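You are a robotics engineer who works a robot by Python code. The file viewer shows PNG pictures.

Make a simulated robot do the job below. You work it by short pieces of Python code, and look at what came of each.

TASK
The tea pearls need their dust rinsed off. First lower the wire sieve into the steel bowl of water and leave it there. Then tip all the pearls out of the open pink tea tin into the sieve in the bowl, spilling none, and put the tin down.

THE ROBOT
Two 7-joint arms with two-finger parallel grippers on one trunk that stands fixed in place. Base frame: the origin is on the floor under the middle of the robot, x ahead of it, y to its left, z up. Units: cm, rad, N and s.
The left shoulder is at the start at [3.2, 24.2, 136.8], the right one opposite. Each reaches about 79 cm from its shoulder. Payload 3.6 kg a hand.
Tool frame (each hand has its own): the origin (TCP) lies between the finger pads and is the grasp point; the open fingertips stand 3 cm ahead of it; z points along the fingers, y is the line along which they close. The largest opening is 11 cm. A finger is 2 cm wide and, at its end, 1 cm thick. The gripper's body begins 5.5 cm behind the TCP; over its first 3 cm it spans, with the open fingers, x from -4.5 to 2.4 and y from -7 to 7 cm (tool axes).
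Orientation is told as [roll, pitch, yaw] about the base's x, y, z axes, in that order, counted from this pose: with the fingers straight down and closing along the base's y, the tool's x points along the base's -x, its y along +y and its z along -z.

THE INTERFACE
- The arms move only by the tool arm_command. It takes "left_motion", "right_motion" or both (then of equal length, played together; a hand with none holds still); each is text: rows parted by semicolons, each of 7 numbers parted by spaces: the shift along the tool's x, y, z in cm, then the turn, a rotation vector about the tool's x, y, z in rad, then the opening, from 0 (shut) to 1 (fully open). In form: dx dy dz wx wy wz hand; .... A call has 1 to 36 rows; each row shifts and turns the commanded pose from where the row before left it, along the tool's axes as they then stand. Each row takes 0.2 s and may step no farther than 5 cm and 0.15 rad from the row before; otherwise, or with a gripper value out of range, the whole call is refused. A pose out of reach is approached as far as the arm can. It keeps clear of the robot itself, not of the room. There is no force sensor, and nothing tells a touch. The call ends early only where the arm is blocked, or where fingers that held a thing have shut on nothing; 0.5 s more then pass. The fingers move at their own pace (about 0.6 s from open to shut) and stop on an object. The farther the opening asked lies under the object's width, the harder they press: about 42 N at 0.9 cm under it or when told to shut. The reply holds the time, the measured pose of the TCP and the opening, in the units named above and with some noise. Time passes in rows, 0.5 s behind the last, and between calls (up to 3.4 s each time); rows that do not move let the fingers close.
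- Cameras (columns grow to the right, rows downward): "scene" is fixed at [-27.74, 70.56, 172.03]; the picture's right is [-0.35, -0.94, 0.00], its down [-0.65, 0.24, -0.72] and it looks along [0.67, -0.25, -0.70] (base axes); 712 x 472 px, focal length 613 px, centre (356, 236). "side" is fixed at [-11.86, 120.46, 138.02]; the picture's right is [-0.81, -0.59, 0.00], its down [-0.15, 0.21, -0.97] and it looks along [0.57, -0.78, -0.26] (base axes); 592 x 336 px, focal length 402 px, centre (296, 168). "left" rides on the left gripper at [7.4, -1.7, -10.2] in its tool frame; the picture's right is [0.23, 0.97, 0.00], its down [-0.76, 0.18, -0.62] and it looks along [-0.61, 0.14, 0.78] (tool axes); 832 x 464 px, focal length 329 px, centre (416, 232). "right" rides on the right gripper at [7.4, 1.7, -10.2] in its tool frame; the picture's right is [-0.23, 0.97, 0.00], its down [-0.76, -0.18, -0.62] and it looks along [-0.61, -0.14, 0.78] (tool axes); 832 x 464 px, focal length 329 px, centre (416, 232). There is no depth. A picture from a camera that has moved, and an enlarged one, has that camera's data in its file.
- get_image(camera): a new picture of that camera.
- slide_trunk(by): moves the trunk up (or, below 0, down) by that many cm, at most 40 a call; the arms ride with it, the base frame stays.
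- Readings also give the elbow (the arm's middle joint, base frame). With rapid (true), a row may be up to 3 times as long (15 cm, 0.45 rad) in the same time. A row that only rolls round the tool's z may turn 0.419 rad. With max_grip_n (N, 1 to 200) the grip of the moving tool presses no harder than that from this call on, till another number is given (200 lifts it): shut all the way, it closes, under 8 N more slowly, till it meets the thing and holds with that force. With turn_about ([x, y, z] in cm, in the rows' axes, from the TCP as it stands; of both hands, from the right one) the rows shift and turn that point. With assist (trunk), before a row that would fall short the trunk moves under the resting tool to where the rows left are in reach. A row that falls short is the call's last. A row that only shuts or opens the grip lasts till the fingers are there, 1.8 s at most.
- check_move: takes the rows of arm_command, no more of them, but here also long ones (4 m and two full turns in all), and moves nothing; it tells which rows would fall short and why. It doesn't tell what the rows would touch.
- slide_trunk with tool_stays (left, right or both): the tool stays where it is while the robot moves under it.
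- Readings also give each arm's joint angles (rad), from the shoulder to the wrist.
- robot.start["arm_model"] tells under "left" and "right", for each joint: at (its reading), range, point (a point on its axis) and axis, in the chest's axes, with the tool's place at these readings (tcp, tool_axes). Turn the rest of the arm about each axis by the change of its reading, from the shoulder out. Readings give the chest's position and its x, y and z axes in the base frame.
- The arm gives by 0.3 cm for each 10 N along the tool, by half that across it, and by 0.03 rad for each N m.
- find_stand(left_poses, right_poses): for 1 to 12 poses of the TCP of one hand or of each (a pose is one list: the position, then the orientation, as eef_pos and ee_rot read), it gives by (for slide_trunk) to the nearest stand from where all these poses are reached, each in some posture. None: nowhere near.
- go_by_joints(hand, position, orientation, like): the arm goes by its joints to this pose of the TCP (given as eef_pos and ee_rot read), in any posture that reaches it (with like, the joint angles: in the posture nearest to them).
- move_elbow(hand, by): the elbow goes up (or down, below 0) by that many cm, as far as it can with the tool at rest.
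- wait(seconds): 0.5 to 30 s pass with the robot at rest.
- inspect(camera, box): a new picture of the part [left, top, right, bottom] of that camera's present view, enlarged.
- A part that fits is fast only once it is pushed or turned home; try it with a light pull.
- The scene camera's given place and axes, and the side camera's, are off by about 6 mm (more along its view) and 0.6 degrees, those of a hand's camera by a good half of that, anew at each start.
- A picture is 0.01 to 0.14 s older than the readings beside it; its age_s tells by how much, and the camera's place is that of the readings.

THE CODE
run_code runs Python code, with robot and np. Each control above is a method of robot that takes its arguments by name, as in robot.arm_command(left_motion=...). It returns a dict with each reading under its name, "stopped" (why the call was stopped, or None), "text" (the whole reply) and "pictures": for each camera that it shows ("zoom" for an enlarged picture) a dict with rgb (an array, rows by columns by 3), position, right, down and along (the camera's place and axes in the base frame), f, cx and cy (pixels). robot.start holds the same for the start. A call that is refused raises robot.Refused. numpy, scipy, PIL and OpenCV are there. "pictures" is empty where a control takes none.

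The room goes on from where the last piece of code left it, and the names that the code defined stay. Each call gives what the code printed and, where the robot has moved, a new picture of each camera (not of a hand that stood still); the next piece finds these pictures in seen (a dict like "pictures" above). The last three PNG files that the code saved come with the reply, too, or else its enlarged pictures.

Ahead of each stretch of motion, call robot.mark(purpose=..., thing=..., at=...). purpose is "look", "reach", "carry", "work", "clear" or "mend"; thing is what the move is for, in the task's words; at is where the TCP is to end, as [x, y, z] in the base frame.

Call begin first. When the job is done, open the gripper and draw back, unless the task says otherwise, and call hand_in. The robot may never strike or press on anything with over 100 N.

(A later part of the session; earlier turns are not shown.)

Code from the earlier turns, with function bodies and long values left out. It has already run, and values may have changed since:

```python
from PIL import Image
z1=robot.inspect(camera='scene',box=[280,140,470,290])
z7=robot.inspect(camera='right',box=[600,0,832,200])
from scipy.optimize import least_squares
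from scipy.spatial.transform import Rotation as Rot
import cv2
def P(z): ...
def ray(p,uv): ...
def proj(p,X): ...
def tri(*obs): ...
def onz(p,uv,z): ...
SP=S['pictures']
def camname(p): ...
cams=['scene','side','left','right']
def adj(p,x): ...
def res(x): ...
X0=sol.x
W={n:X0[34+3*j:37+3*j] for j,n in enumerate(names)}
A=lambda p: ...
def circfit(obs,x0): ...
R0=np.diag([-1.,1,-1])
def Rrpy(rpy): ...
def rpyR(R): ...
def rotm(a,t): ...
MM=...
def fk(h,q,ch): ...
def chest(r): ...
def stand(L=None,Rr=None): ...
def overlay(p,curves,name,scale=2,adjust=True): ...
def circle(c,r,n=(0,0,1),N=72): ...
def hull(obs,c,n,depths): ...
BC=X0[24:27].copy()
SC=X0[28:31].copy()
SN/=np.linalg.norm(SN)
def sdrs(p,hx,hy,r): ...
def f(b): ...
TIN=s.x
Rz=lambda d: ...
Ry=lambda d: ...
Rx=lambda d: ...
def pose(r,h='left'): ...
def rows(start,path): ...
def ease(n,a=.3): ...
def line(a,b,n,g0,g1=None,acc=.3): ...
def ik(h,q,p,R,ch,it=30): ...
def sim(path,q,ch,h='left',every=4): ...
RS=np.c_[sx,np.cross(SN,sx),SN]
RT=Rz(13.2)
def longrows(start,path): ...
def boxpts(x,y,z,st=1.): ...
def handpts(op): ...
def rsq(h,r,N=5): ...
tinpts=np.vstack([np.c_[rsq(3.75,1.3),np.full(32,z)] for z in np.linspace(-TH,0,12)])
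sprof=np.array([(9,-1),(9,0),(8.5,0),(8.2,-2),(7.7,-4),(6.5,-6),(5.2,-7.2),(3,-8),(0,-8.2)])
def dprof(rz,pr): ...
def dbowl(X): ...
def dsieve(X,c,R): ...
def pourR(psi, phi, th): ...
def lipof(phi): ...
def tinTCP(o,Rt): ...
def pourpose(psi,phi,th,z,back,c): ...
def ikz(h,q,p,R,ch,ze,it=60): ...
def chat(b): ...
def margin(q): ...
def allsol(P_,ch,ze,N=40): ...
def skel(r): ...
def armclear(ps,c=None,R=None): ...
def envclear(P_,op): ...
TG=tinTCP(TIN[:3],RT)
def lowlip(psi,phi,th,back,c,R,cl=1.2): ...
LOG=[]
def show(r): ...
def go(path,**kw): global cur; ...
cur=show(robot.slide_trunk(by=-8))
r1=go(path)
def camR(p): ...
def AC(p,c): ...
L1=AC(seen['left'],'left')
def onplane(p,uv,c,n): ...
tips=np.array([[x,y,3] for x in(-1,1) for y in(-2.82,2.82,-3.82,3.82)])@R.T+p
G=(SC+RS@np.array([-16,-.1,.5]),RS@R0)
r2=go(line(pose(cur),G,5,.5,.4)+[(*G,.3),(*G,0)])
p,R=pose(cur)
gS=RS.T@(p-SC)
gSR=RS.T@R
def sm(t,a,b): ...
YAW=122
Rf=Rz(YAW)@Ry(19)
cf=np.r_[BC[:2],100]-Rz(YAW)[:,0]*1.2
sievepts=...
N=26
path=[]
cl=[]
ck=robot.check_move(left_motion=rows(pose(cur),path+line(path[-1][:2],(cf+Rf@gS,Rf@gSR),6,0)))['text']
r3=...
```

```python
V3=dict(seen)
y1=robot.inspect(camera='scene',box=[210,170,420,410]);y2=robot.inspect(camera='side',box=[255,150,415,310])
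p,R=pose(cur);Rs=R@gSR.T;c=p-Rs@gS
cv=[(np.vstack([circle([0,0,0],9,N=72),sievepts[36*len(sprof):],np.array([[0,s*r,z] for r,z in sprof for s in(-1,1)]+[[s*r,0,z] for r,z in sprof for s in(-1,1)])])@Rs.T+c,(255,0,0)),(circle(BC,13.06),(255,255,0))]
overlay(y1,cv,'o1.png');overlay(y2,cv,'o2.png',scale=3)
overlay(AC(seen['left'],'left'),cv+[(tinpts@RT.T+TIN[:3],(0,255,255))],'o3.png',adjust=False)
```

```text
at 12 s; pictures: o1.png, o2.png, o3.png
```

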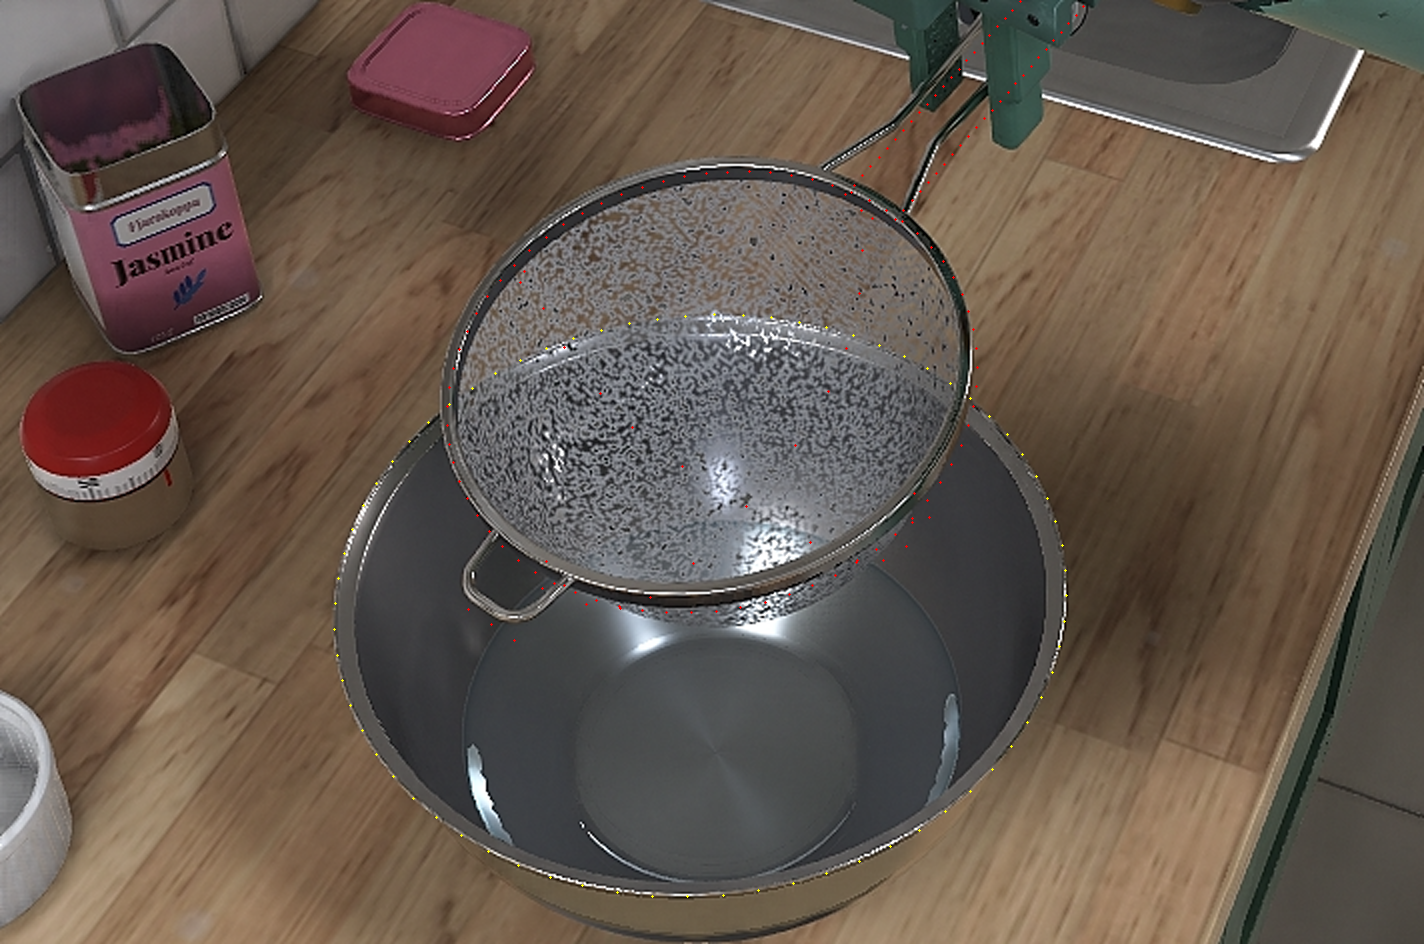

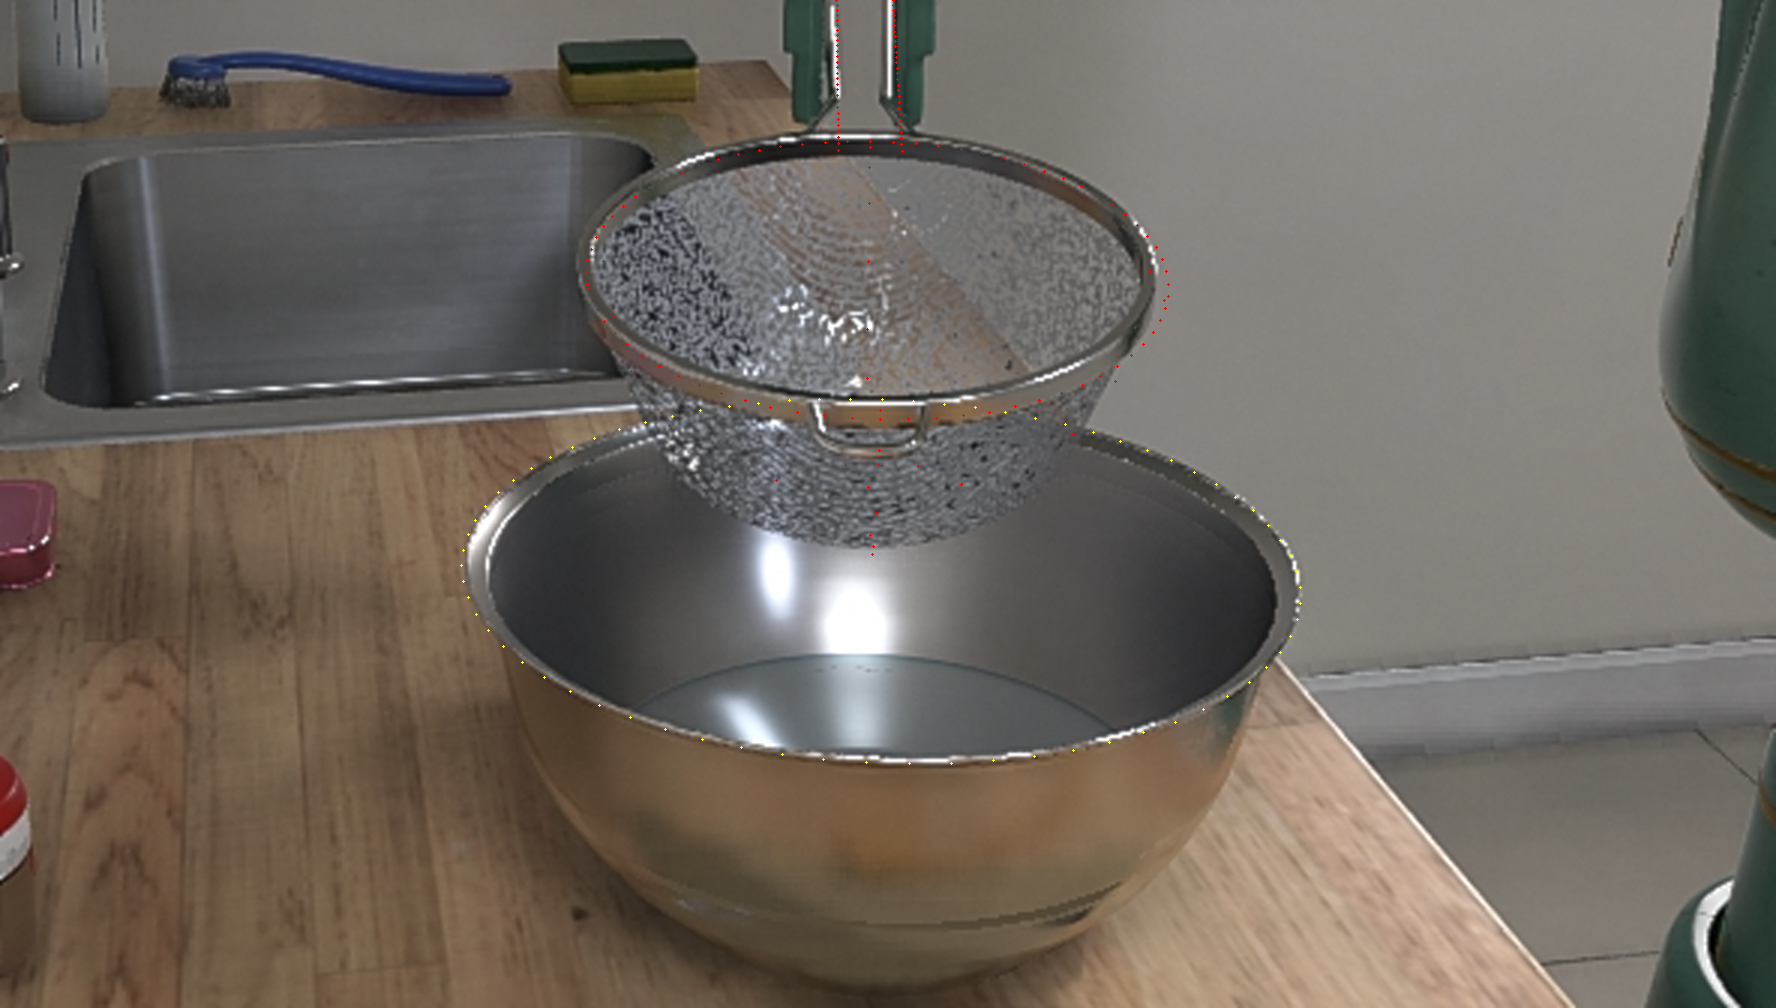

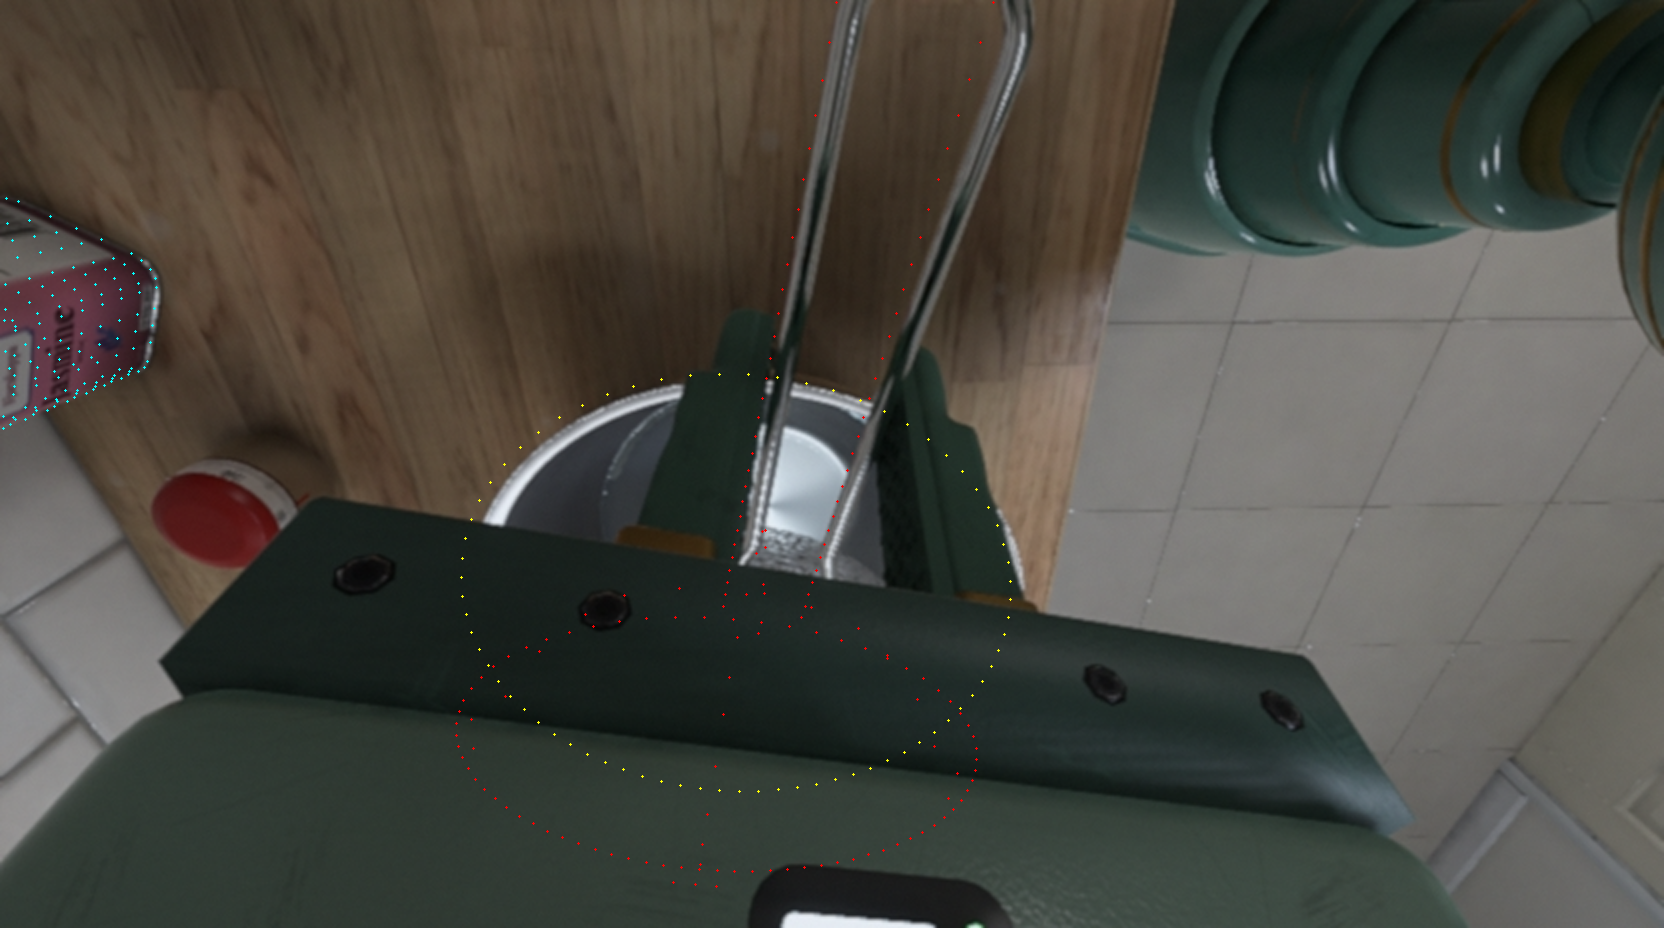

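```python
def fitrim(obs,c0,n0,r=9.0):
    def f(s):
        n=np.array([s[3],s[4],1]);n/=np.linalg.norm(n)
        return [np.linalg.norm(onplane(A(p),uv,s[:3],n)-s[:3])-r for p,uv in obs]
    s=least_squares(f,np.r_[c0,n0[:2]/n0[2]]);n=np.r_[s.x[3:],1];return s.x[:3],n/np.linalg.norm(n),np.abs(s.fun).max()
obs=[(y1,np.array(u)/2) for u in [(442,400),(478,290),(570,203),(740,157),(870,187),(945,260),(972,350),(940,475),(830,560),(670,596),(540,562),(465,485)]]+[(y2,np.array(u)/3) for u in [(577,262),(620,193),(720,148),(850,131),(1000,147),(1110,197),(1159,275),(1090,356),(880,404),(740,385),(620,328)]]
cm,nm,er=fitrim(obs,c,Rs[:,2]);off=cm-c;print(off,nm,Rs[:,2],er)
Rf=Rz(YAW)@Ry(18.8);cf=np.r_[BC[:2],99.9]-Rz(YAW)[:,0]*1.2
F=(cf-off+Rf@gS,Rf@gSR)
path=line(pose(cur),F,12,0,acc=.45)
print([round(dbowl(sievepts@(R@gSR.T).T+p-(R@gSR.T)@gS+off),1) for p,R,g in path])
robot.mark(purpose='carry',thing='wire sieve',at=F[0].round(1).tolist())
if np.linalg.norm(off)<1: r4=go(path)
y1=robot.inspect(camera='scene',box=[210,200,420,410]);y2=robot.inspect(camera='side',box=[255,170,415,310])
```

```text
[ 0.318 -0.016  0.375] [-0.084  0.14   0.987] [-0.09   0.144  0.985] 0.23548818430448293
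[np.float64(5.3), np.float64(5.0), np.float64(4.3), np.float64(3.6), np.float64(3.2), np.float64(2.7), np.float64(2.5), np.float64(2.2), np.float64(1.6), np.float64(0.7), np.float64(0.0), np.float64(0.0)]
None | time_s: 15.3 | left_eef_pos: [33.64, 43.14, 105.51] | left_ee_rot: [0.002, 0.318, 2.127] | left_opening: 2.54 | left_joint angles: [0.101, 1.958, -0.513, 2.07, 2.243, -0.874, 2.512] | left_elbow: [6.93, 53.4, 139.42] | right_eef_pos: [40.96, 4.31, 124.1] | right_ee_rot: [0.001, 0.002, -0.002] | right_opening: 10.99 | right_joint angles: [2.169, 0.059, -1.763, 1.477, -1.587, 1.789, -2.358] | right_elbow: [31.85, -23.23, 143.97] | left joints allow a turn about the tool's z of: [5.76, -1.047] | trunk travel left (down, up): [-40.2, 36.1] | chest position: [2.51, 0.04, 128.94] | chest axes: [[0.9974, 0.0, -0.0716], [0.0, 1.0, -0.0004], [0.0716, 0.0004, 0.9974]]
at 15 s; pictures: scene, left, side, 544_zoom.png, 545_zoom.png
```

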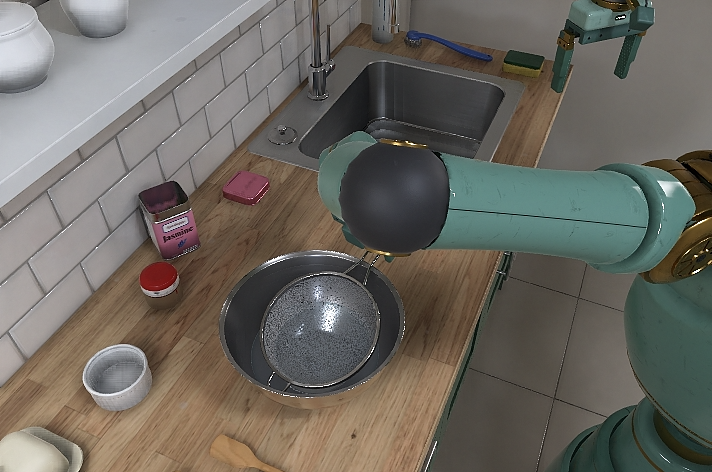

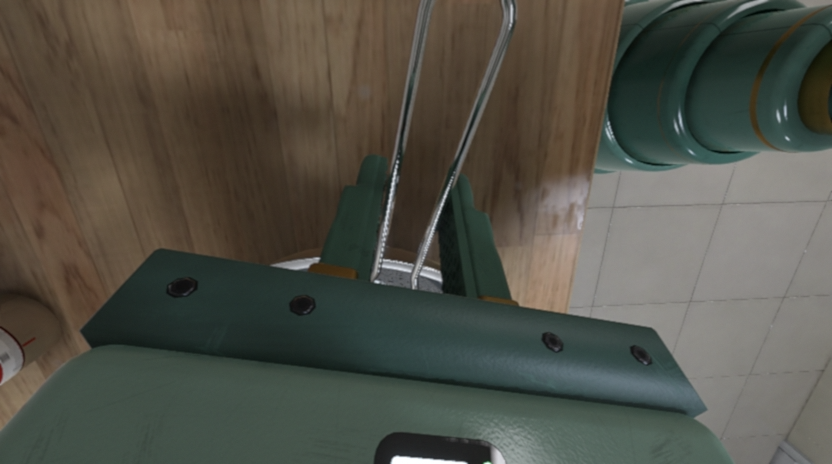

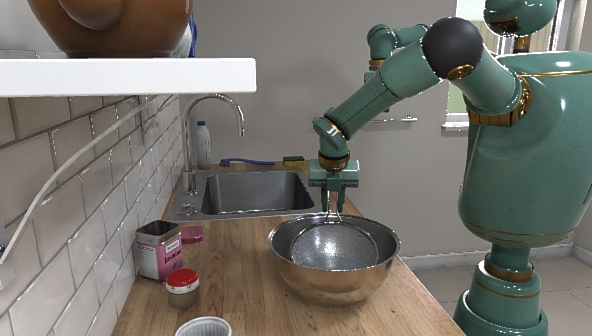

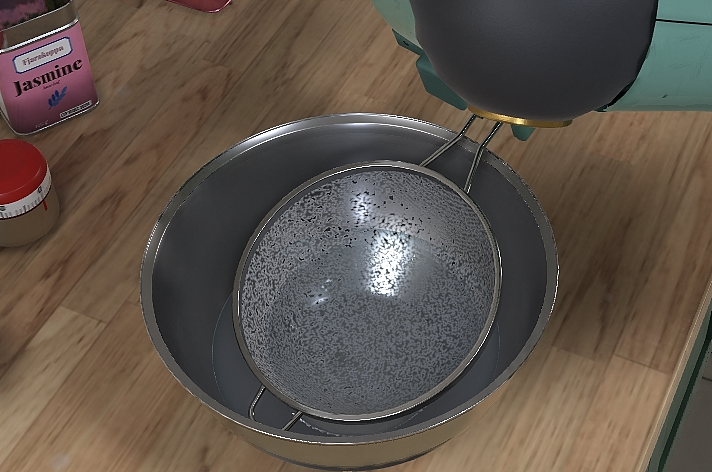

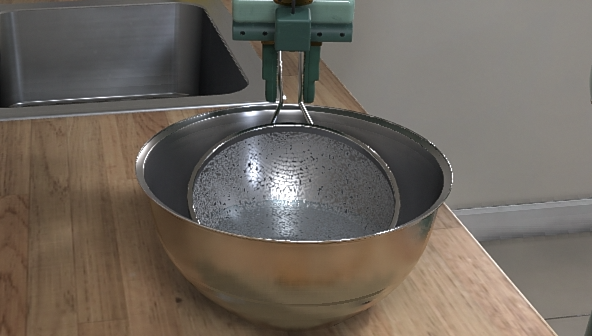

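```python
V4=dict(seen)
p,R=pose(cur);Rs=R@gSR.T;c=p-Rs@gS
obs=[(y1,u) for u in [(233,297),(252,235),(310,177),(385,160),(450,179),(492,228),(502,275),(480,350),(420,403),(345,422),(280,400),(245,355)]]+[(y2,u) for u in [(189,195),(205,157),(245,131),(290,124),(340,133),(380,160),(400,200)]]
cm,nm,er=fitrim(obs,c,Rs[:,2]);print(cm,cm-c,np.degrees(np.arccos(nm[2])),er)
q=np.r_[BC[:2]-Rz(YAW)[:2,0]*12.4,103.35];print('rim under sieve plane',(cm-q)@nm)
print(tri((A(y1),(461,137)),(A(y2),(279,106))),tri((A(y1),(481,149)),(A(y2),(301,105))))
Image.fromarray(np.hstack([cv2.resize(np.ascontiguousarray(V['left']['rgb'][0:310,300:560]),None,fx=3,fy=3,interpolation=cv2.INTER_CUBIC) for V in(V3,V4)])).save('o1.png')
```

```text
[26.013 55.867 99.981] [ 0.423 -0.065  0.302] 17.935899593259794 0.23911414858929447
rim under sieve plane 0.2967429323254319
(array([ 33.27,  46.44, 103.18]), [0.01, 0.01]) (array([ 31.33,  45.71, 103.56]), [0.08, 0.08])
at 15 s; pictures: o1.png
```

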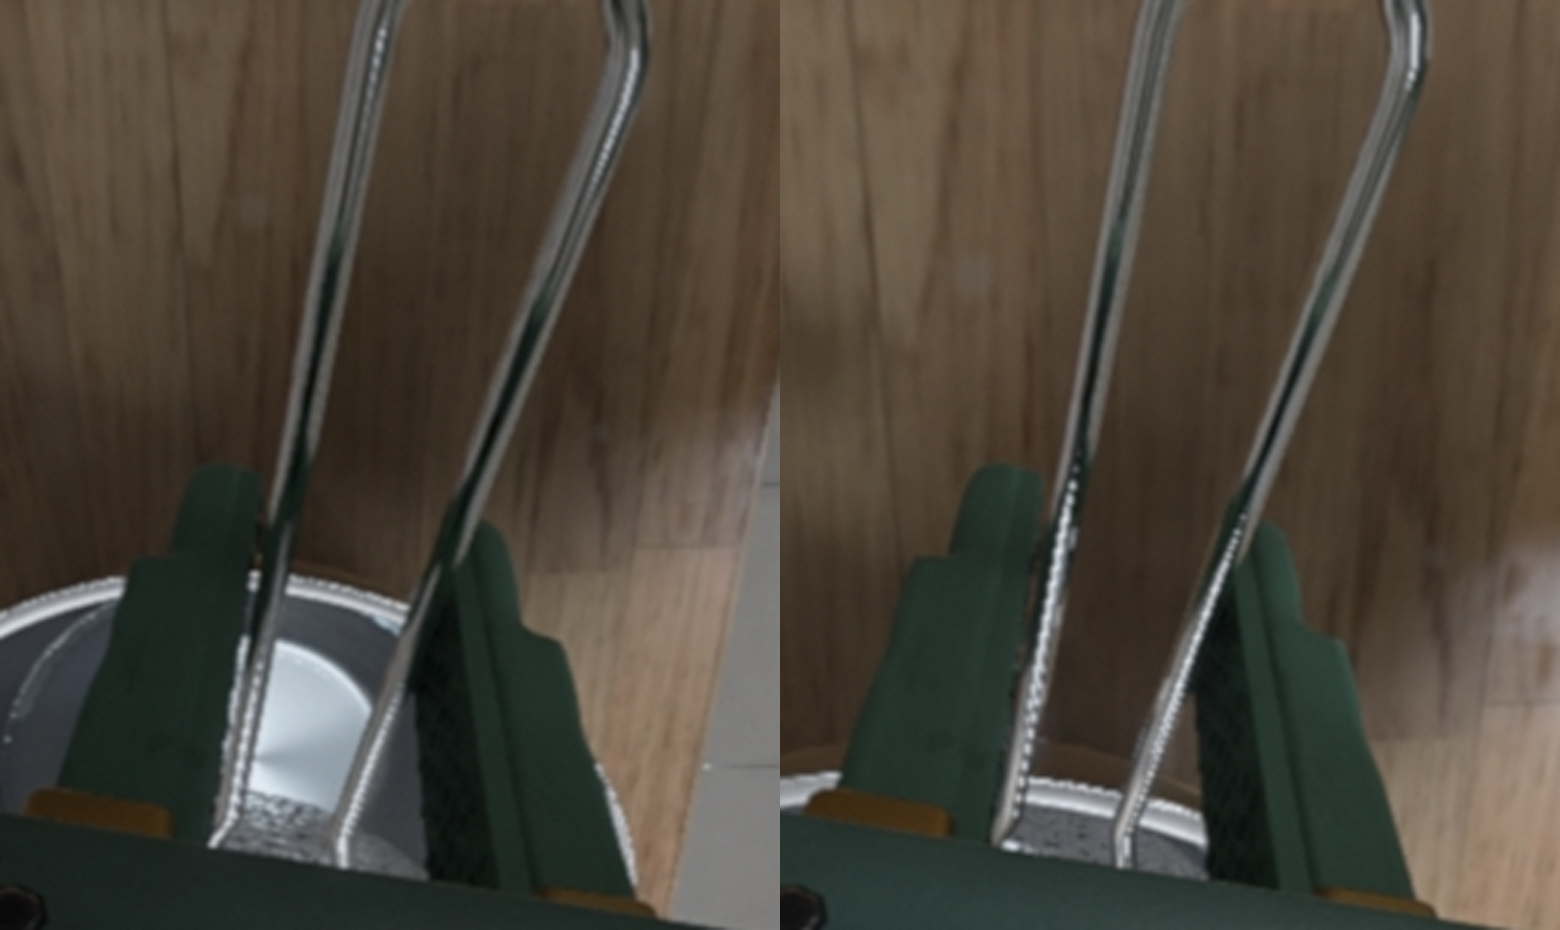

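```python
rg=MM['left']['rg'];mid=rg.mean(1);half=(rg[:,1]-rg[:,0])/2
def ctl(q,p,R,ch,k=0,pw=1,Wt=np.ones(7),it=20):
    q=np.array(q,float)
    for n in range(it):
        pc,Rc,ps,ax=fk('left',q,ch)
        e=np.r_[(p-pc)/30,Rot.from_matrix(R@Rc.T).as_rotvec()]
        if n and np.linalg.norm(e)<1e-4:break
        J=np.vstack([np.cross(ax,pc-ps).T/30,ax.T]);w=Wt.copy()
        for _ in range(3):
            Ji=(w[:,None]*J.T)@np.linalg.inv((J*w)@J.T+1e-5*np.eye(6));dq=Ji@e
            if n==0 and k:
                u=(q-mid)/half;dq=dq-(np.eye(7)-Ji@J)@(w*k*np.sign(u)*np.abs(u)**pw/half)
            bad=((q+dq>rg[:,1])&(q>rg[:,1]-1e-6))|((q+dq<rg[:,0])&(q<rg[:,0]+1e-6))
            if not (bad&(w>0)).any():break
            w[bad]=0
        q=np.clip(q+dq*min(1,.2/np.abs(dq).max()),rg[:,0],rg[:,1])
    return q,np.linalg.norm(e),ps
N=26;path3=[]
cf_=np.r_[BC[:2],100]-Rz(YAW)[:,0]*1.2
for t in (np.arange(N)+1)/N:
    s=sm(t,.17,1);z=SC[2]+(115.5-SC[2])*sm(t,0,.45)-3*sm(t,.75,1)
    c=np.r_[SC[:2]+(cf_[:2]-SC[:2])*s,z];Rs=Rz(21.83+(YAW-21.83)*s)@Ry(-6.2+16.2*sm(t,.45,1))@Rx(1.2*(1-s));path3.append((c+Rs@gS,Rs@gSR,0))
DATA=[(LOG[0],line(pose(LOG[0]),pose(r1),11,0),r1),(r1,line(pose(r1),pose(r2),5,0)+[(*pose(r2),0)]*2,r2),(r2,path3,r3),(r3,line(pose(r3),pose(r4),12,0),r4)]
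def evalc(**kw):
    out=[]
    for a,path,b in DATA:
        q=a['left_joint angles']
        for p,R,g in path: q,e,ps=ctl(q,p,R,chest(b),**kw)
        out.append(round(float(ps[3][2]-b['left_elbow'][2]),1))
    return out
print('k0',evalc())
for pw in (1,3,7):
    for k in (.02,.05,.1,.3,1): print(pw,k,evalc(k=k,pw=pw))
```

```text
k0 [1.9, 0.2, 4.2, -0.4]
1 0.02 [1.5, 0.1, 3.4, -0.8]
1 0.05 [0.9, -0.1, 2.2, -1.3]
1 0.1 [0.1, -0.5, 0.6, -2.0]
1 0.3 [-1.6, -1.4, -3.3, -3.7]
1 1 [-2.5, -2.1, -6.3, -5.1]
3 0.02 [1.4, 0.0, 3.2, -0.5]
3 0.05 [0.7, -0.3, 1.8, -0.7]
3 0.1 [-0.2, -0.7, -0.1, -0.9]
3 0.3 [-2.5, -1.9, -3.5, -1.6]
3 1 [-4.1, -2.9, -3.7, -2.2]
7 0.02 [1.6, 0.1, 3.4, -0.4]
7 0.05 [1.2, -0.1, 2.4, -0.3]
7 0.1 [0.6, -0.3, 1.1, -0.3]
7 0.3 [-1.1, -1.1, -1.3, -0.1]
7 1 [-3.4, -1.9, -1.5, 0.5]
at 15 s; pictures: none, as the robot has not moved
```

```python
def sim2(path,q,ch,every=4,k=.13,pw=5,pr=True):
    worst=99;em=0
    for i,(p,R,g) in enumerate(path):
        q,e,ps=ctl(q,p,R,ch(i) if callable(ch) else ch,k=k,pw=pw);cl=armclear(ps,cf,Rf);worst=min(worst,cl.min());em=max(em,e)
        if pr and(i%every==0 or i==len(path)-1 or e>1e-2): print(i,p.round(1),'q',q.round(2),'elb',ps[3].round(0),'wr',ps[5].round(0),cl,'err %.3f'%e)
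    return q if pr else (q,worst,em)
F=pose(cur);UP=(F[0]-F[1][:,2]*7,F[1])
PG=(TG[0]-TG[1][:,2]*9+[0,0,4],TG[1]);MID=(np.array([47,66,111.]),TG[1])
print(PG[0],TG[0])
q=sim2(line(F,UP,4,1)+line(UP,MID,20,1),cur['left_joint angles'],chest(cur))
for b in (-21,-24,-27):
    print('trunk',b)
    q2=sim2([(*MID,1)]*8,q,lambda i:chat(-8+(b+8)*(i+1)/8),every=8)
    q2=sim2(line(MID,PG,4,1)+line(PG,TG,6,1),q2,chat(b),every=3)
```

```text
[ 52.753  70.982 107.445] [59.658 72.602 97.904]
0 [ 33.4  43.5 106.8] q [ 0.14  1.98 -0.53  2.07  2.29 -0.9   2.48] elb [  6.  53. 140.] wr [ 30.  49. 125.] [28.5 16.6] err 0.000
4 [ 32.6  45.2 112.1] q [ 0.3   2.09 -0.59  2.06  2.49 -1.03  2.4 ] elb [  4.  52. 143.] wr [ 30.  50. 130.] [29.8 22.3] err 0.000
8 [ 35.1  48.8 111.9] q [ 0.26  2.03 -0.51  1.99  2.25 -1.08  2.24] elb [  5.  53. 142.] wr [ 31.  51. 130.] [29.3 22.3] err 0.000
12 [ 38.8  54.2 111.7] q [ 0.28  1.93 -0.49  1.92  1.88 -1.05  1.91] elb [  5.  54. 139.] wr [ 32.  52. 129.] [28.1 21.6] err 0.000
16 [ 42.5  59.5 111.4] q [ 0.38  1.83 -0.61  1.81  1.55 -0.83  1.41] elb [  5.  55. 136.] wr [ 32.  55. 127.] [26.6 20.1] err 0.000
20 [ 46.   64.5 111.1] q [ 0.42  1.74 -0.7   1.6   1.5  -0.48  0.68] elb [  5.  55. 133.] wr [ 32.  61. 124.] [24.7 16.9] err 0.000
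23 [ 47.  66. 111.] q [ 0.44  1.7  -0.71  1.5   1.65 -0.4   0.3 ] elb [  6.  55. 132.] wr [ 32.  63. 123.] [23.6 15.7] err 0.000
trunk -21
0 [ 47.  66. 111.] q [ 0.45  1.75 -0.71  1.53  1.72 -0.39  0.28] elb [  6.  55. 132.] wr [ 32.  63. 123.] [23.2 15.7] err 0.000
7 [ 47.  66. 111.] q [ 0.69  1.99 -0.7   1.61  2.09 -0.58  0.15] elb [  5.  53. 126.] wr [ 32.  63. 123.] [16.3 15.7] err 0.000
0 [ 48.1  66.9 110.3] q [ 0.66  1.93 -0.66  1.55  2.07 -0.61  0.13] elb [  6.  54. 125.] wr [ 34.  64. 122.] [15.3 14.8] err 0.000
3 [ 52.8  71.  107.4] q [ 0.58  1.47 -0.13  1.21  1.79 -1.04  0.12] elb [ 13.  55. 113.] wr [ 38.  68. 119.] [4.9 5.3] err 0.000
6 [ 56.2  71.8 102.7] q [ 0.84  1.24 -0.21  1.02  1.61 -1.09  0.01] elb [ 17.  53. 109.] wr [ 42.  68. 114.] [1.  1.6] err 0.000
9 [59.7 72.6 97.9] q [ 1.05  1.05 -0.26  0.72  1.51 -1.04 -0.22] elb [ 23.  51. 107.] wr [ 45.  69. 110.] [0.1 1.1] err 0.000
trunk -24
0 [ 47.  66. 111.] q [ 0.45  1.76 -0.71  1.54  1.73 -0.39  0.27] elb [  6.  55. 131.] wr [ 32.  63. 123.] [23.  15.7] err 0.000
7 [ 47.  66. 111.] q [ 0.76  2.04 -0.69  1.61  2.17 -0.65  0.12] elb [  5.  53. 124.] wr [ 32.  63. 123.] [14.2 15.7] err 0.000
0 [ 48.1  66.9 110.3] q [ 0.73  1.99 -0.64  1.55  2.16 -0.68  0.11] elb [  6.  53. 123.] wr [ 34.  64. 122.] [13.3 14.8] err 0.000
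3 [ 52.8  71.  107.4] q [ 0.39  1.66 -0.08  1.24  1.99 -0.92  0.09] elb [ 12.  55. 116.] wr [ 38.  68. 119.] [6.6 7.4] err 0.000
6 [ 56.2  71.8 102.7] q [-0.37  1.8   0.32  1.08  2.31 -0.63 -0.19] elb [ 17.  54. 118.] wr [ 42.  68. 114.] [7.7 7.6] err 0.000
9 [59.7 72.6 97.9] q [-0.91  1.92  0.65  0.83  2.69 -0.56 -0.5 ] elb [ 22.  53. 116.] wr [ 45.  69. 110.] [6.1 4. ] err 0.000
trunk -27
0 [ 47.  66. 111.] q [ 0.46  1.77 -0.71  1.54  1.74 -0.39  0.27] elb [  6.  55. 131.] wr [ 32.  63. 123.] [22.8 15.7] err 0.000
7 [ 47.  66. 111.] q [ 0.82  2.09 -0.66  1.6   2.25 -0.73  0.11] elb [  5.  52. 122.] wr [ 32.  63. 123.] [12.2 14.5] err 0.000
0 [ 48.1  66.9 110.3] q [ 0.78  2.04 -0.62  1.54  2.24 -0.75  0.1 ] elb [  7.  53. 121.] wr [ 34.  64. 122.] [11.3 13.6] err 0.000
3 [ 52.8  71.  107.4] q [ 0.48  1.78 -0.21  1.25  2.14 -0.89  0.05] elb [ 12.  55. 116.] wr [ 38.  68. 119.] [6.2 7.8] err 0.000
6 [ 56.2  71.8 102.7] q [-0.12  1.78  0.22  1.11  2.23 -0.74 -0.1 ] elb [ 16.  55. 115.] wr [ 42.  68. 114.] [5. 7.] err 0.000
9 [59.7 72.6 97.9] q [-0.66  1.89  0.51  0.91  2.57 -0.6  -0.39] elb [ 21.  53. 114.] wr [ 45.  69. 110.] [4.1 3.5] err 0.000
at 15 s; pictures: none, as the robot has not moved
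```

```python
F=pose(cur)
MID=(np.array([47,68,110.5]),TG[1])
w=Rot.from_matrix(F[1].T@MID[1]).as_rotvec();N=26;path=[];up=-F[1][:,2]*8
for t in (np.arange(N)+1)/N:
    u=sm(t,-.02,.22);s=float(np.interp(t,np.linspace(.13,1,41),np.r_[0,ease(40,.25)]))
    path.append((F[0]+up*u+(MID[0]-F[0]-up)*s,F[1]@Rot.from_rotvec(w*s).as_matrix(),.42+(.9-.42)*s))
print([round(min(dsieve(handpts(g*11)@R.T+p,cm,Rf),dbowl(handpts(g*11)@R.T+p)),1) for p,R,g in path])
path=[(*F,.26),(*F,.42)]+path
ck=robot.check_move(left_motion=rows(F,path))['text'];print(ck)
if ck=='every row is in reach':
    robot.mark(purpose='clear',thing='wire sieve',at=MID[0].round(1).tolist())
    r5=go(path)
```

```text
[np.float64(0.5), np.float64(0.5), np.float64(2.0), np.float64(3.7), np.float64(4.9), np.float64(5.1), np.float64(5.0), np.float64(5.0), np.float64(5.0), np.float64(5.1), np.float64(5.6), np.float64(5.4), np.float64(5.0), np.float64(4.6), np.float64(4.1), np.float64(3.8), np.float64(3.8), np.float64(4.6), np.float64(5.9), np.float64(7.5), np.float64(7.7), np.float64(6.9), np.float64(5.7), np.float64(4.7), np.float64(4.2), np.float64(4.0)]
every row is in reach
None | time_s: 21.7 | left_eef_pos: [47.34, 68.05, 110.49] | left_ee_rot: [0.0, -0.912, 0.226] | left_opening: 9.76 | left_joint angles: [0.489, 1.655, -0.731, 1.405, 1.822, -0.422, 0.093] | left_elbow: [6.2, 55.49, 130.26] | right_eef_pos: [40.98, 4.3, 124.1] | right_ee_rot: [0.001, 0.002, -0.002] | right_opening: 10.99 | right_joint angles: [2.171, 0.059, -1.763, 1.477, -1.587, 1.791, -2.358] | right_elbow: [31.85, -23.23, 143.97] | left joints allow a turn about the tool's z of: [2.967, -3.665] | trunk travel left (down, up): [-40.2, 36.1] | chest position: [2.53, 0.03, 128.89] | chest axes: [[0.9974, 0.0, -0.0721], [0.0, 1.0, -0.0003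], [0.0721, 0.0003, 0.9974]]
at 22 s; pictures: scene, left, side
```

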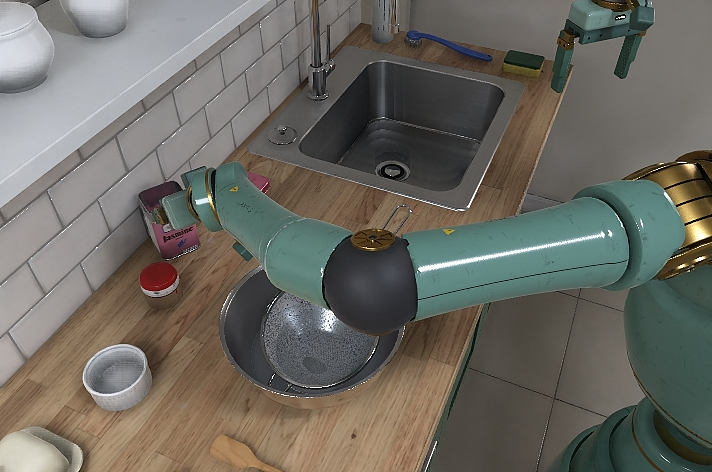

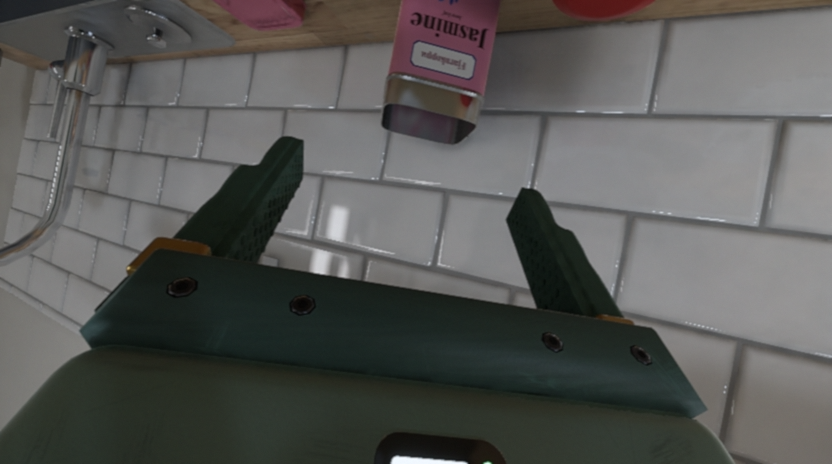

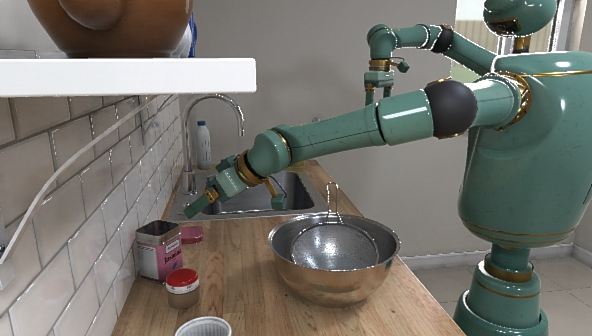

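```python
V5=dict(seen)
p,R=pose(cur);tips=np.array([[x,y,3] for x in(-1,1) for y in(-4.88,4.88,-5.88,5.88)])@R.T+p
yl=robot.inspect(camera='left',box=[240,0,620,230])
overlay(AC(yl,'left'),[(np.c_[rsq(3.65,1.3),np.zeros(32)]@RT.T+TIN[:3],(0,255,255)),(tips,(255,0,255))],'o1.png',adjust=False)
y1=robot.inspect(camera='scene',box=[210,200,420,410]);y2=robot.inspect(camera='side',box=[255,170,415,310])
cv=[(circle(cm,9,nm),(255,0,0)),(circle(BC,13.06),(255,255,0))]
overlay(y1,cv,'o2.png');overlay(y2,cv,'o3.png')
M_=pose(cur)
for b in (-26,-28):
    print('trunk',b)
    q2=sim2([(*M_,1)]*8,cur['left_joint angles'],lambda i:chat(-8+(b+8)*(i+1)/8),every=8)
    q2=sim2(line(M_,PG,4,1)+line(PG,TG,6,1),q2,chat(b),every=3)
```

```text
trunk -26
0 [ 47.3  68.  110.5] q [ 0.51  1.71 -0.72  1.43  1.88 -0.44  0.08] elb [  6.  55. 130.] wr [ 33.  65. 122.] [21.5 14.9] err 0.000
7 [ 47.3  68.  110.5] q [ 0.79  2.02 -0.66  1.52  2.28 -0.73  0.02] elb [  6.  53. 122.] wr [ 33.  65. 122.] [12. 14.] err 0.000
0 [ 48.4  68.6 109.9] q [ 0.75  1.98 -0.61  1.47  2.25 -0.75  0.03] elb [  7.  53. 121.] wr [ 34.  65. 122.] [11.2 13.2] err 0.000
3 [ 52.8  71.  107.4] q [ 0.44  1.77 -0.19  1.25  2.13 -0.87  0.04] elb [ 12.  55. 117.] wr [ 38.  68. 119.] [6.9 8.4] err 0.000
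6 [ 56.2  71.8 102.7] q [-0.2   1.79  0.25  1.1   2.26 -0.7  -0.13] elb [ 16.  54. 116.] wr [ 42.  68. 114.] [6.  7.2] err 0.000
9 [59.7 72.6 97.9] q [-0.75  1.9   0.55  0.89  2.61 -0.58 -0.43] elb [ 21.  53. 115.] wr [ 45.  69. 110.] [4.8 3.7] err 0.000
trunk -28
0 [ 47.3  68.  110.5] q [ 0.51  1.72 -0.72  1.44  1.89 -0.44  0.08] elb [  6.  55. 130.] wr [ 33.  65. 122.] [21.4 14.9] err 0.000
7 [ 47.3  68.  110.5] q [ 0.82  2.05 -0.64  1.51  2.32 -0.79  0.02] elb [  6.  53. 121.] wr [ 33.  65. 122.] [10.6 13. ] err 0.000
0 [ 48.4  68.6 109.9] q [ 0.78  2.01 -0.59  1.46  2.3  -0.8   0.03] elb [  8.  53. 120.] wr [ 34.  65. 122.] [ 9.9 12.2] err 0.000
3 [ 52.8  71.  107.4] q [ 0.49  1.83 -0.23  1.25  2.2  -0.88  0.02] elb [ 13.  54. 116.] wr [ 38.  68. 119.] [6.1 8. ] err 0.000
6 [ 56.2  71.8 102.7] q [-0.03  1.79  0.17  1.12  2.24 -0.76 -0.09] elb [ 16.  55. 114.] wr [ 42.  68. 114.] [4.3 6.7] err 0.000
9 [59.7 72.6 97.9] q [-0.58  1.88  0.47  0.93  2.54 -0.62 -0.35] elb [ 21.  53. 114.] wr [ 45.  69. 110.] [3.4 3.3] err 0.000
at 22 s; pictures: o1.png, o2.png, o3.png
```

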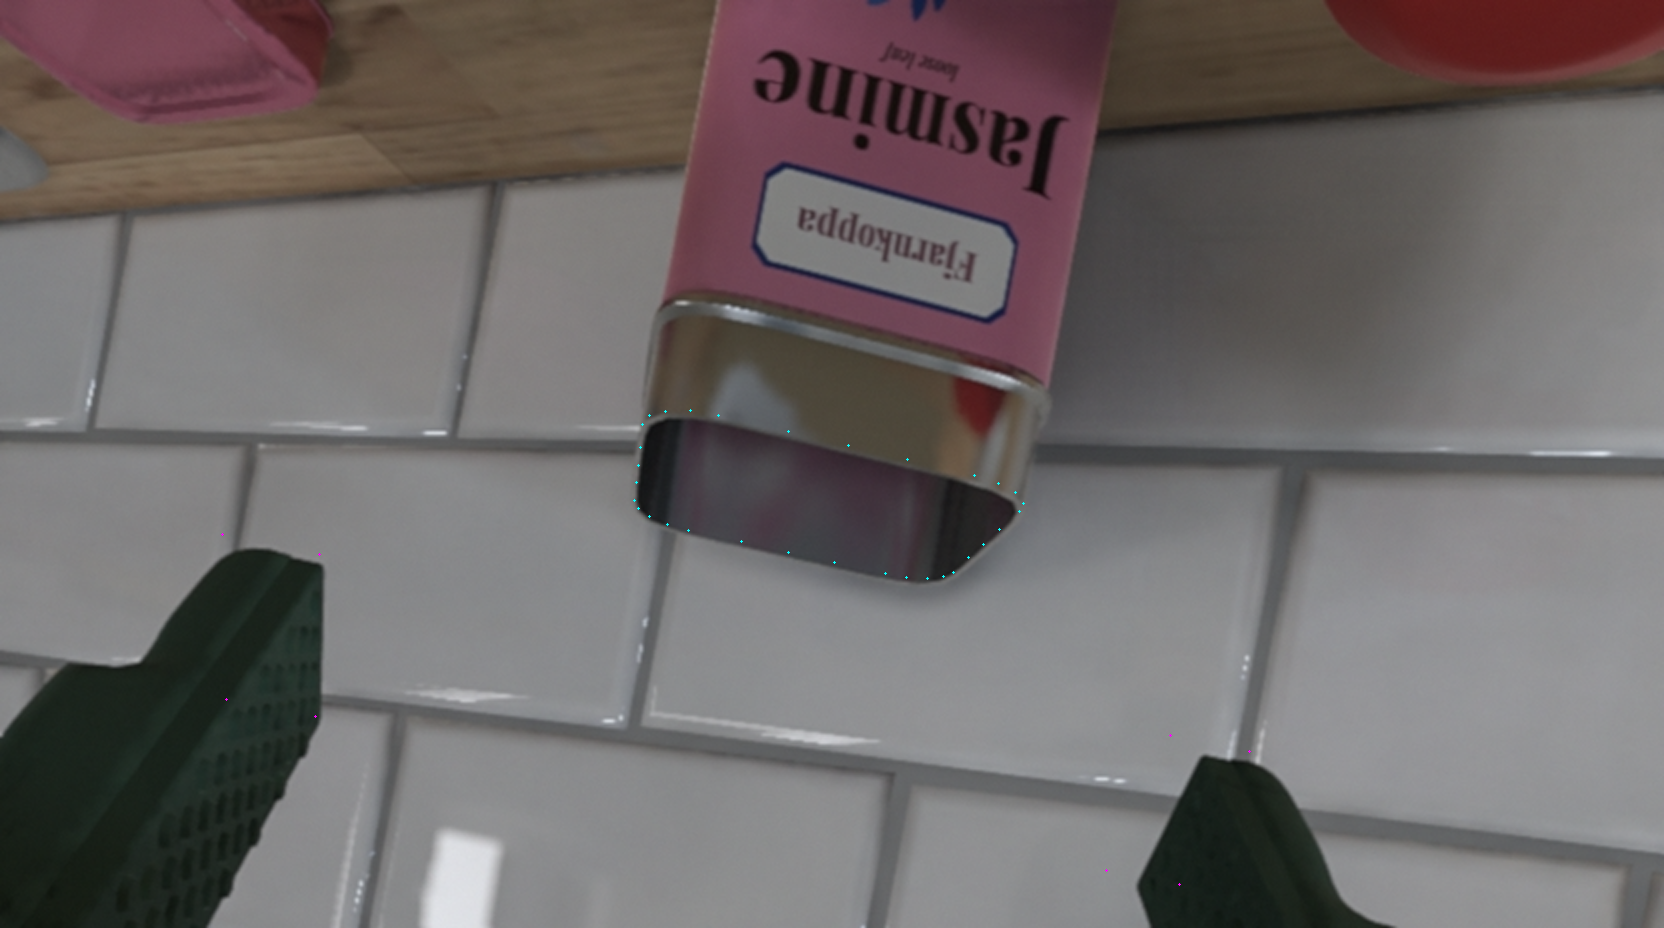

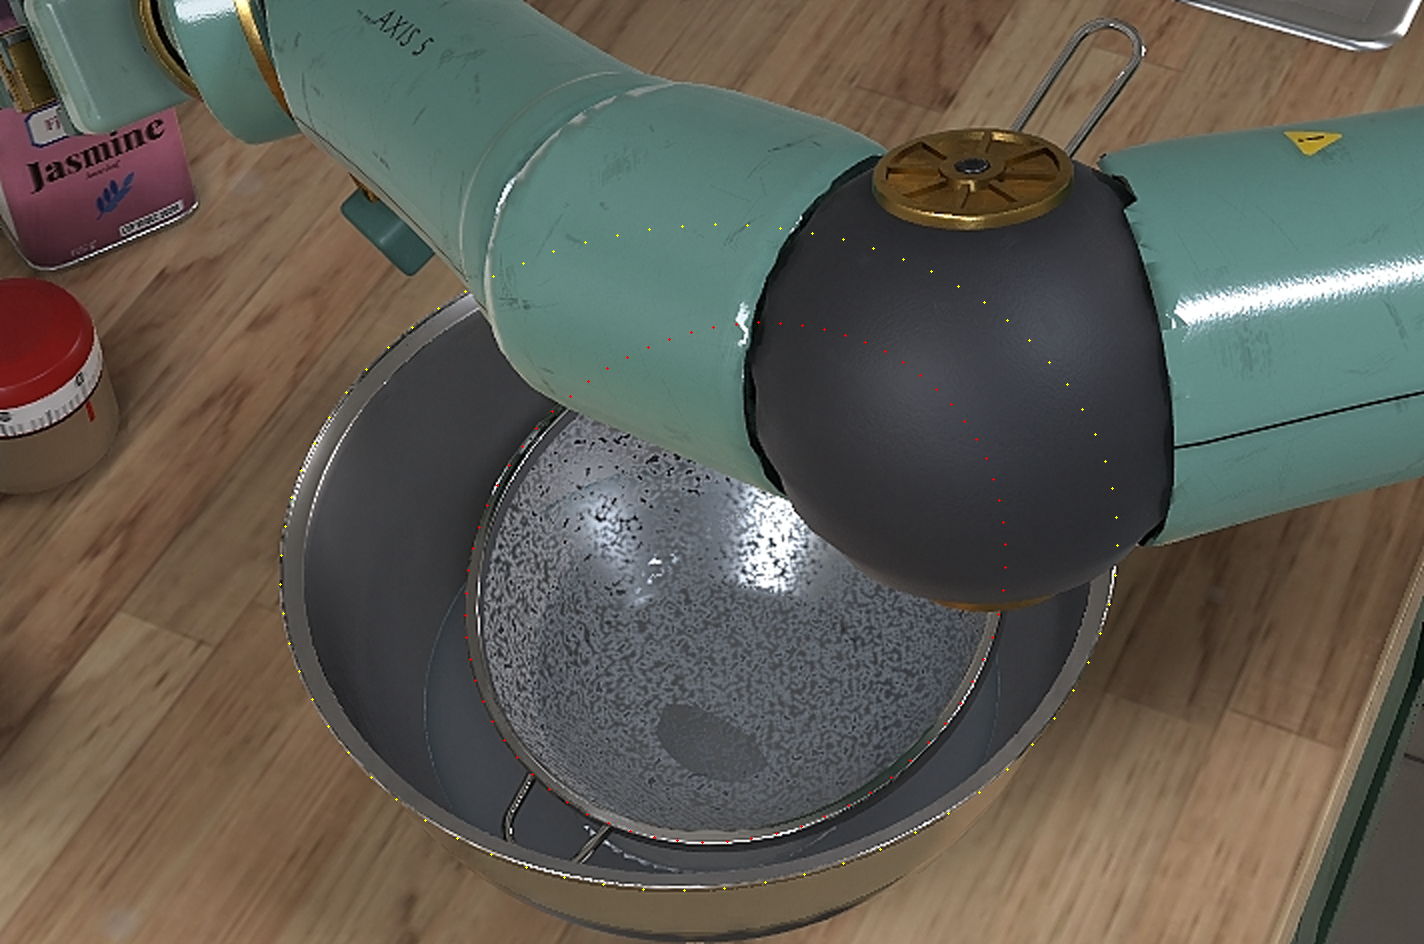

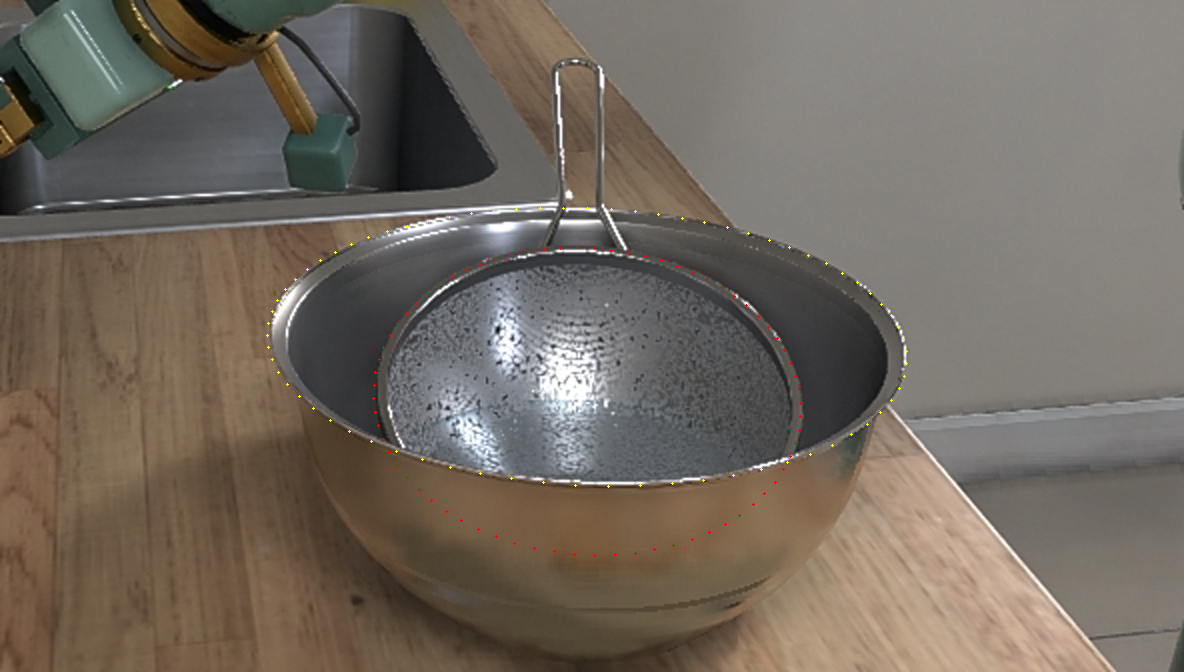

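```python
cf=cm-[0,0,.1];Rf=Rz(YAW)@Ry(18.5)
L=AC(yl,'left');print([onz(L,np.array(u)/2,90.6)[:2].sum() for u in [(300,197),(650,170),(1150,130),(1600,93)]])
robot.mark(purpose='reach',thing='pink tea tin',at=TG[0].round(1).tolist())
cur=show(robot.slide_trunk(by=-18,tool_stays='left'));r6=cur
M_=pose(cur)
q2=sim2(line(M_,PG,4,1)+line(PG,TG,6,1),cur['left_joint angles'],chest(cur),every=2)
print(robot.check_move(left_motion=longrows(M_,[PG,TG]))['text'])
```

```text
[np.float64(142.57), np.float64(142.63), np.float64(142.64), np.float64(142.59)]
None | time_s: 24.8 | left_eef_pos: [47.13, 68.04, 110.65] | left_ee_rot: [0.001, -0.91, 0.228] | left_opening: 9.76 | left_joint angles: [0.773, 2.014, -0.637, 1.511, 2.257, -0.749, 0.051] | left_elbow: [5.96, 53.15, 121.99] | right_eef_pos: [40.78, 4.3, 106.15] | right_ee_rot: [0.001, 0.001, 0.0] | right_opening: 10.99 | right_joint angles: [2.332, 0.101, -1.67, 1.682, -1.602, 1.784, -2.168] | right_elbow: [37.09, -24.39, 126.15] | trunk travel left (down, up): [-22.2, 54.1] | chest position: [8.08, -0.01, 111.01] | chest axes: [[0.9743, -0.0001, -0.2251], [0.0, 1.0, -0.0003], [0.2251, 0.0002, 0.9743]]
0 [ 48.2  68.6 110. ] q [ 0.73  1.96 -0.58  1.46  2.23 -0.76  0.05] elb [  7.  54. 121.] wr [ 34.  65. 122.] [11.3 13.1] err 0.000
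2 [ 51.7  70.4 108.1] q [ 0.5   1.8  -0.28  1.28  2.13 -0.85  0.06] elb [ 11.  55. 117.] wr [ 37.  67. 120.] [7.8 9.3] err 0.000
4 [ 53.4  71.1 106.6] q [ 0.22  1.74  0.02  1.2   2.1  -0.86  0.03] elb [ 13.  55. 116.] wr [ 39.  68. 118.] [6.4 7.7] err 0.000
6 [ 56.2  71.8 102.7] q [-0.28  1.81  0.29  1.08  2.31 -0.68 -0.16] elb [ 16.  54. 116.] wr [ 42.  68. 114.] [6.3 7.3] err 0.000
8 [59.  72.5 98.7] q [-0.72  1.9   0.53  0.9   2.59 -0.59 -0.4 ] elb [ 21.  53. 115.] wr [ 44.  69. 110.] [5.3 4.3] err 0.000
9 [59.7 72.6 97.9] q [-0.81  1.92  0.59  0.85  2.64 -0.59 -0.45] elb [ 22.  53. 115.] wr [ 45.  69. 110.] [4.8 3.7] err 0.000
every row is in reach
at 25 s; pictures: scene, right, side
```

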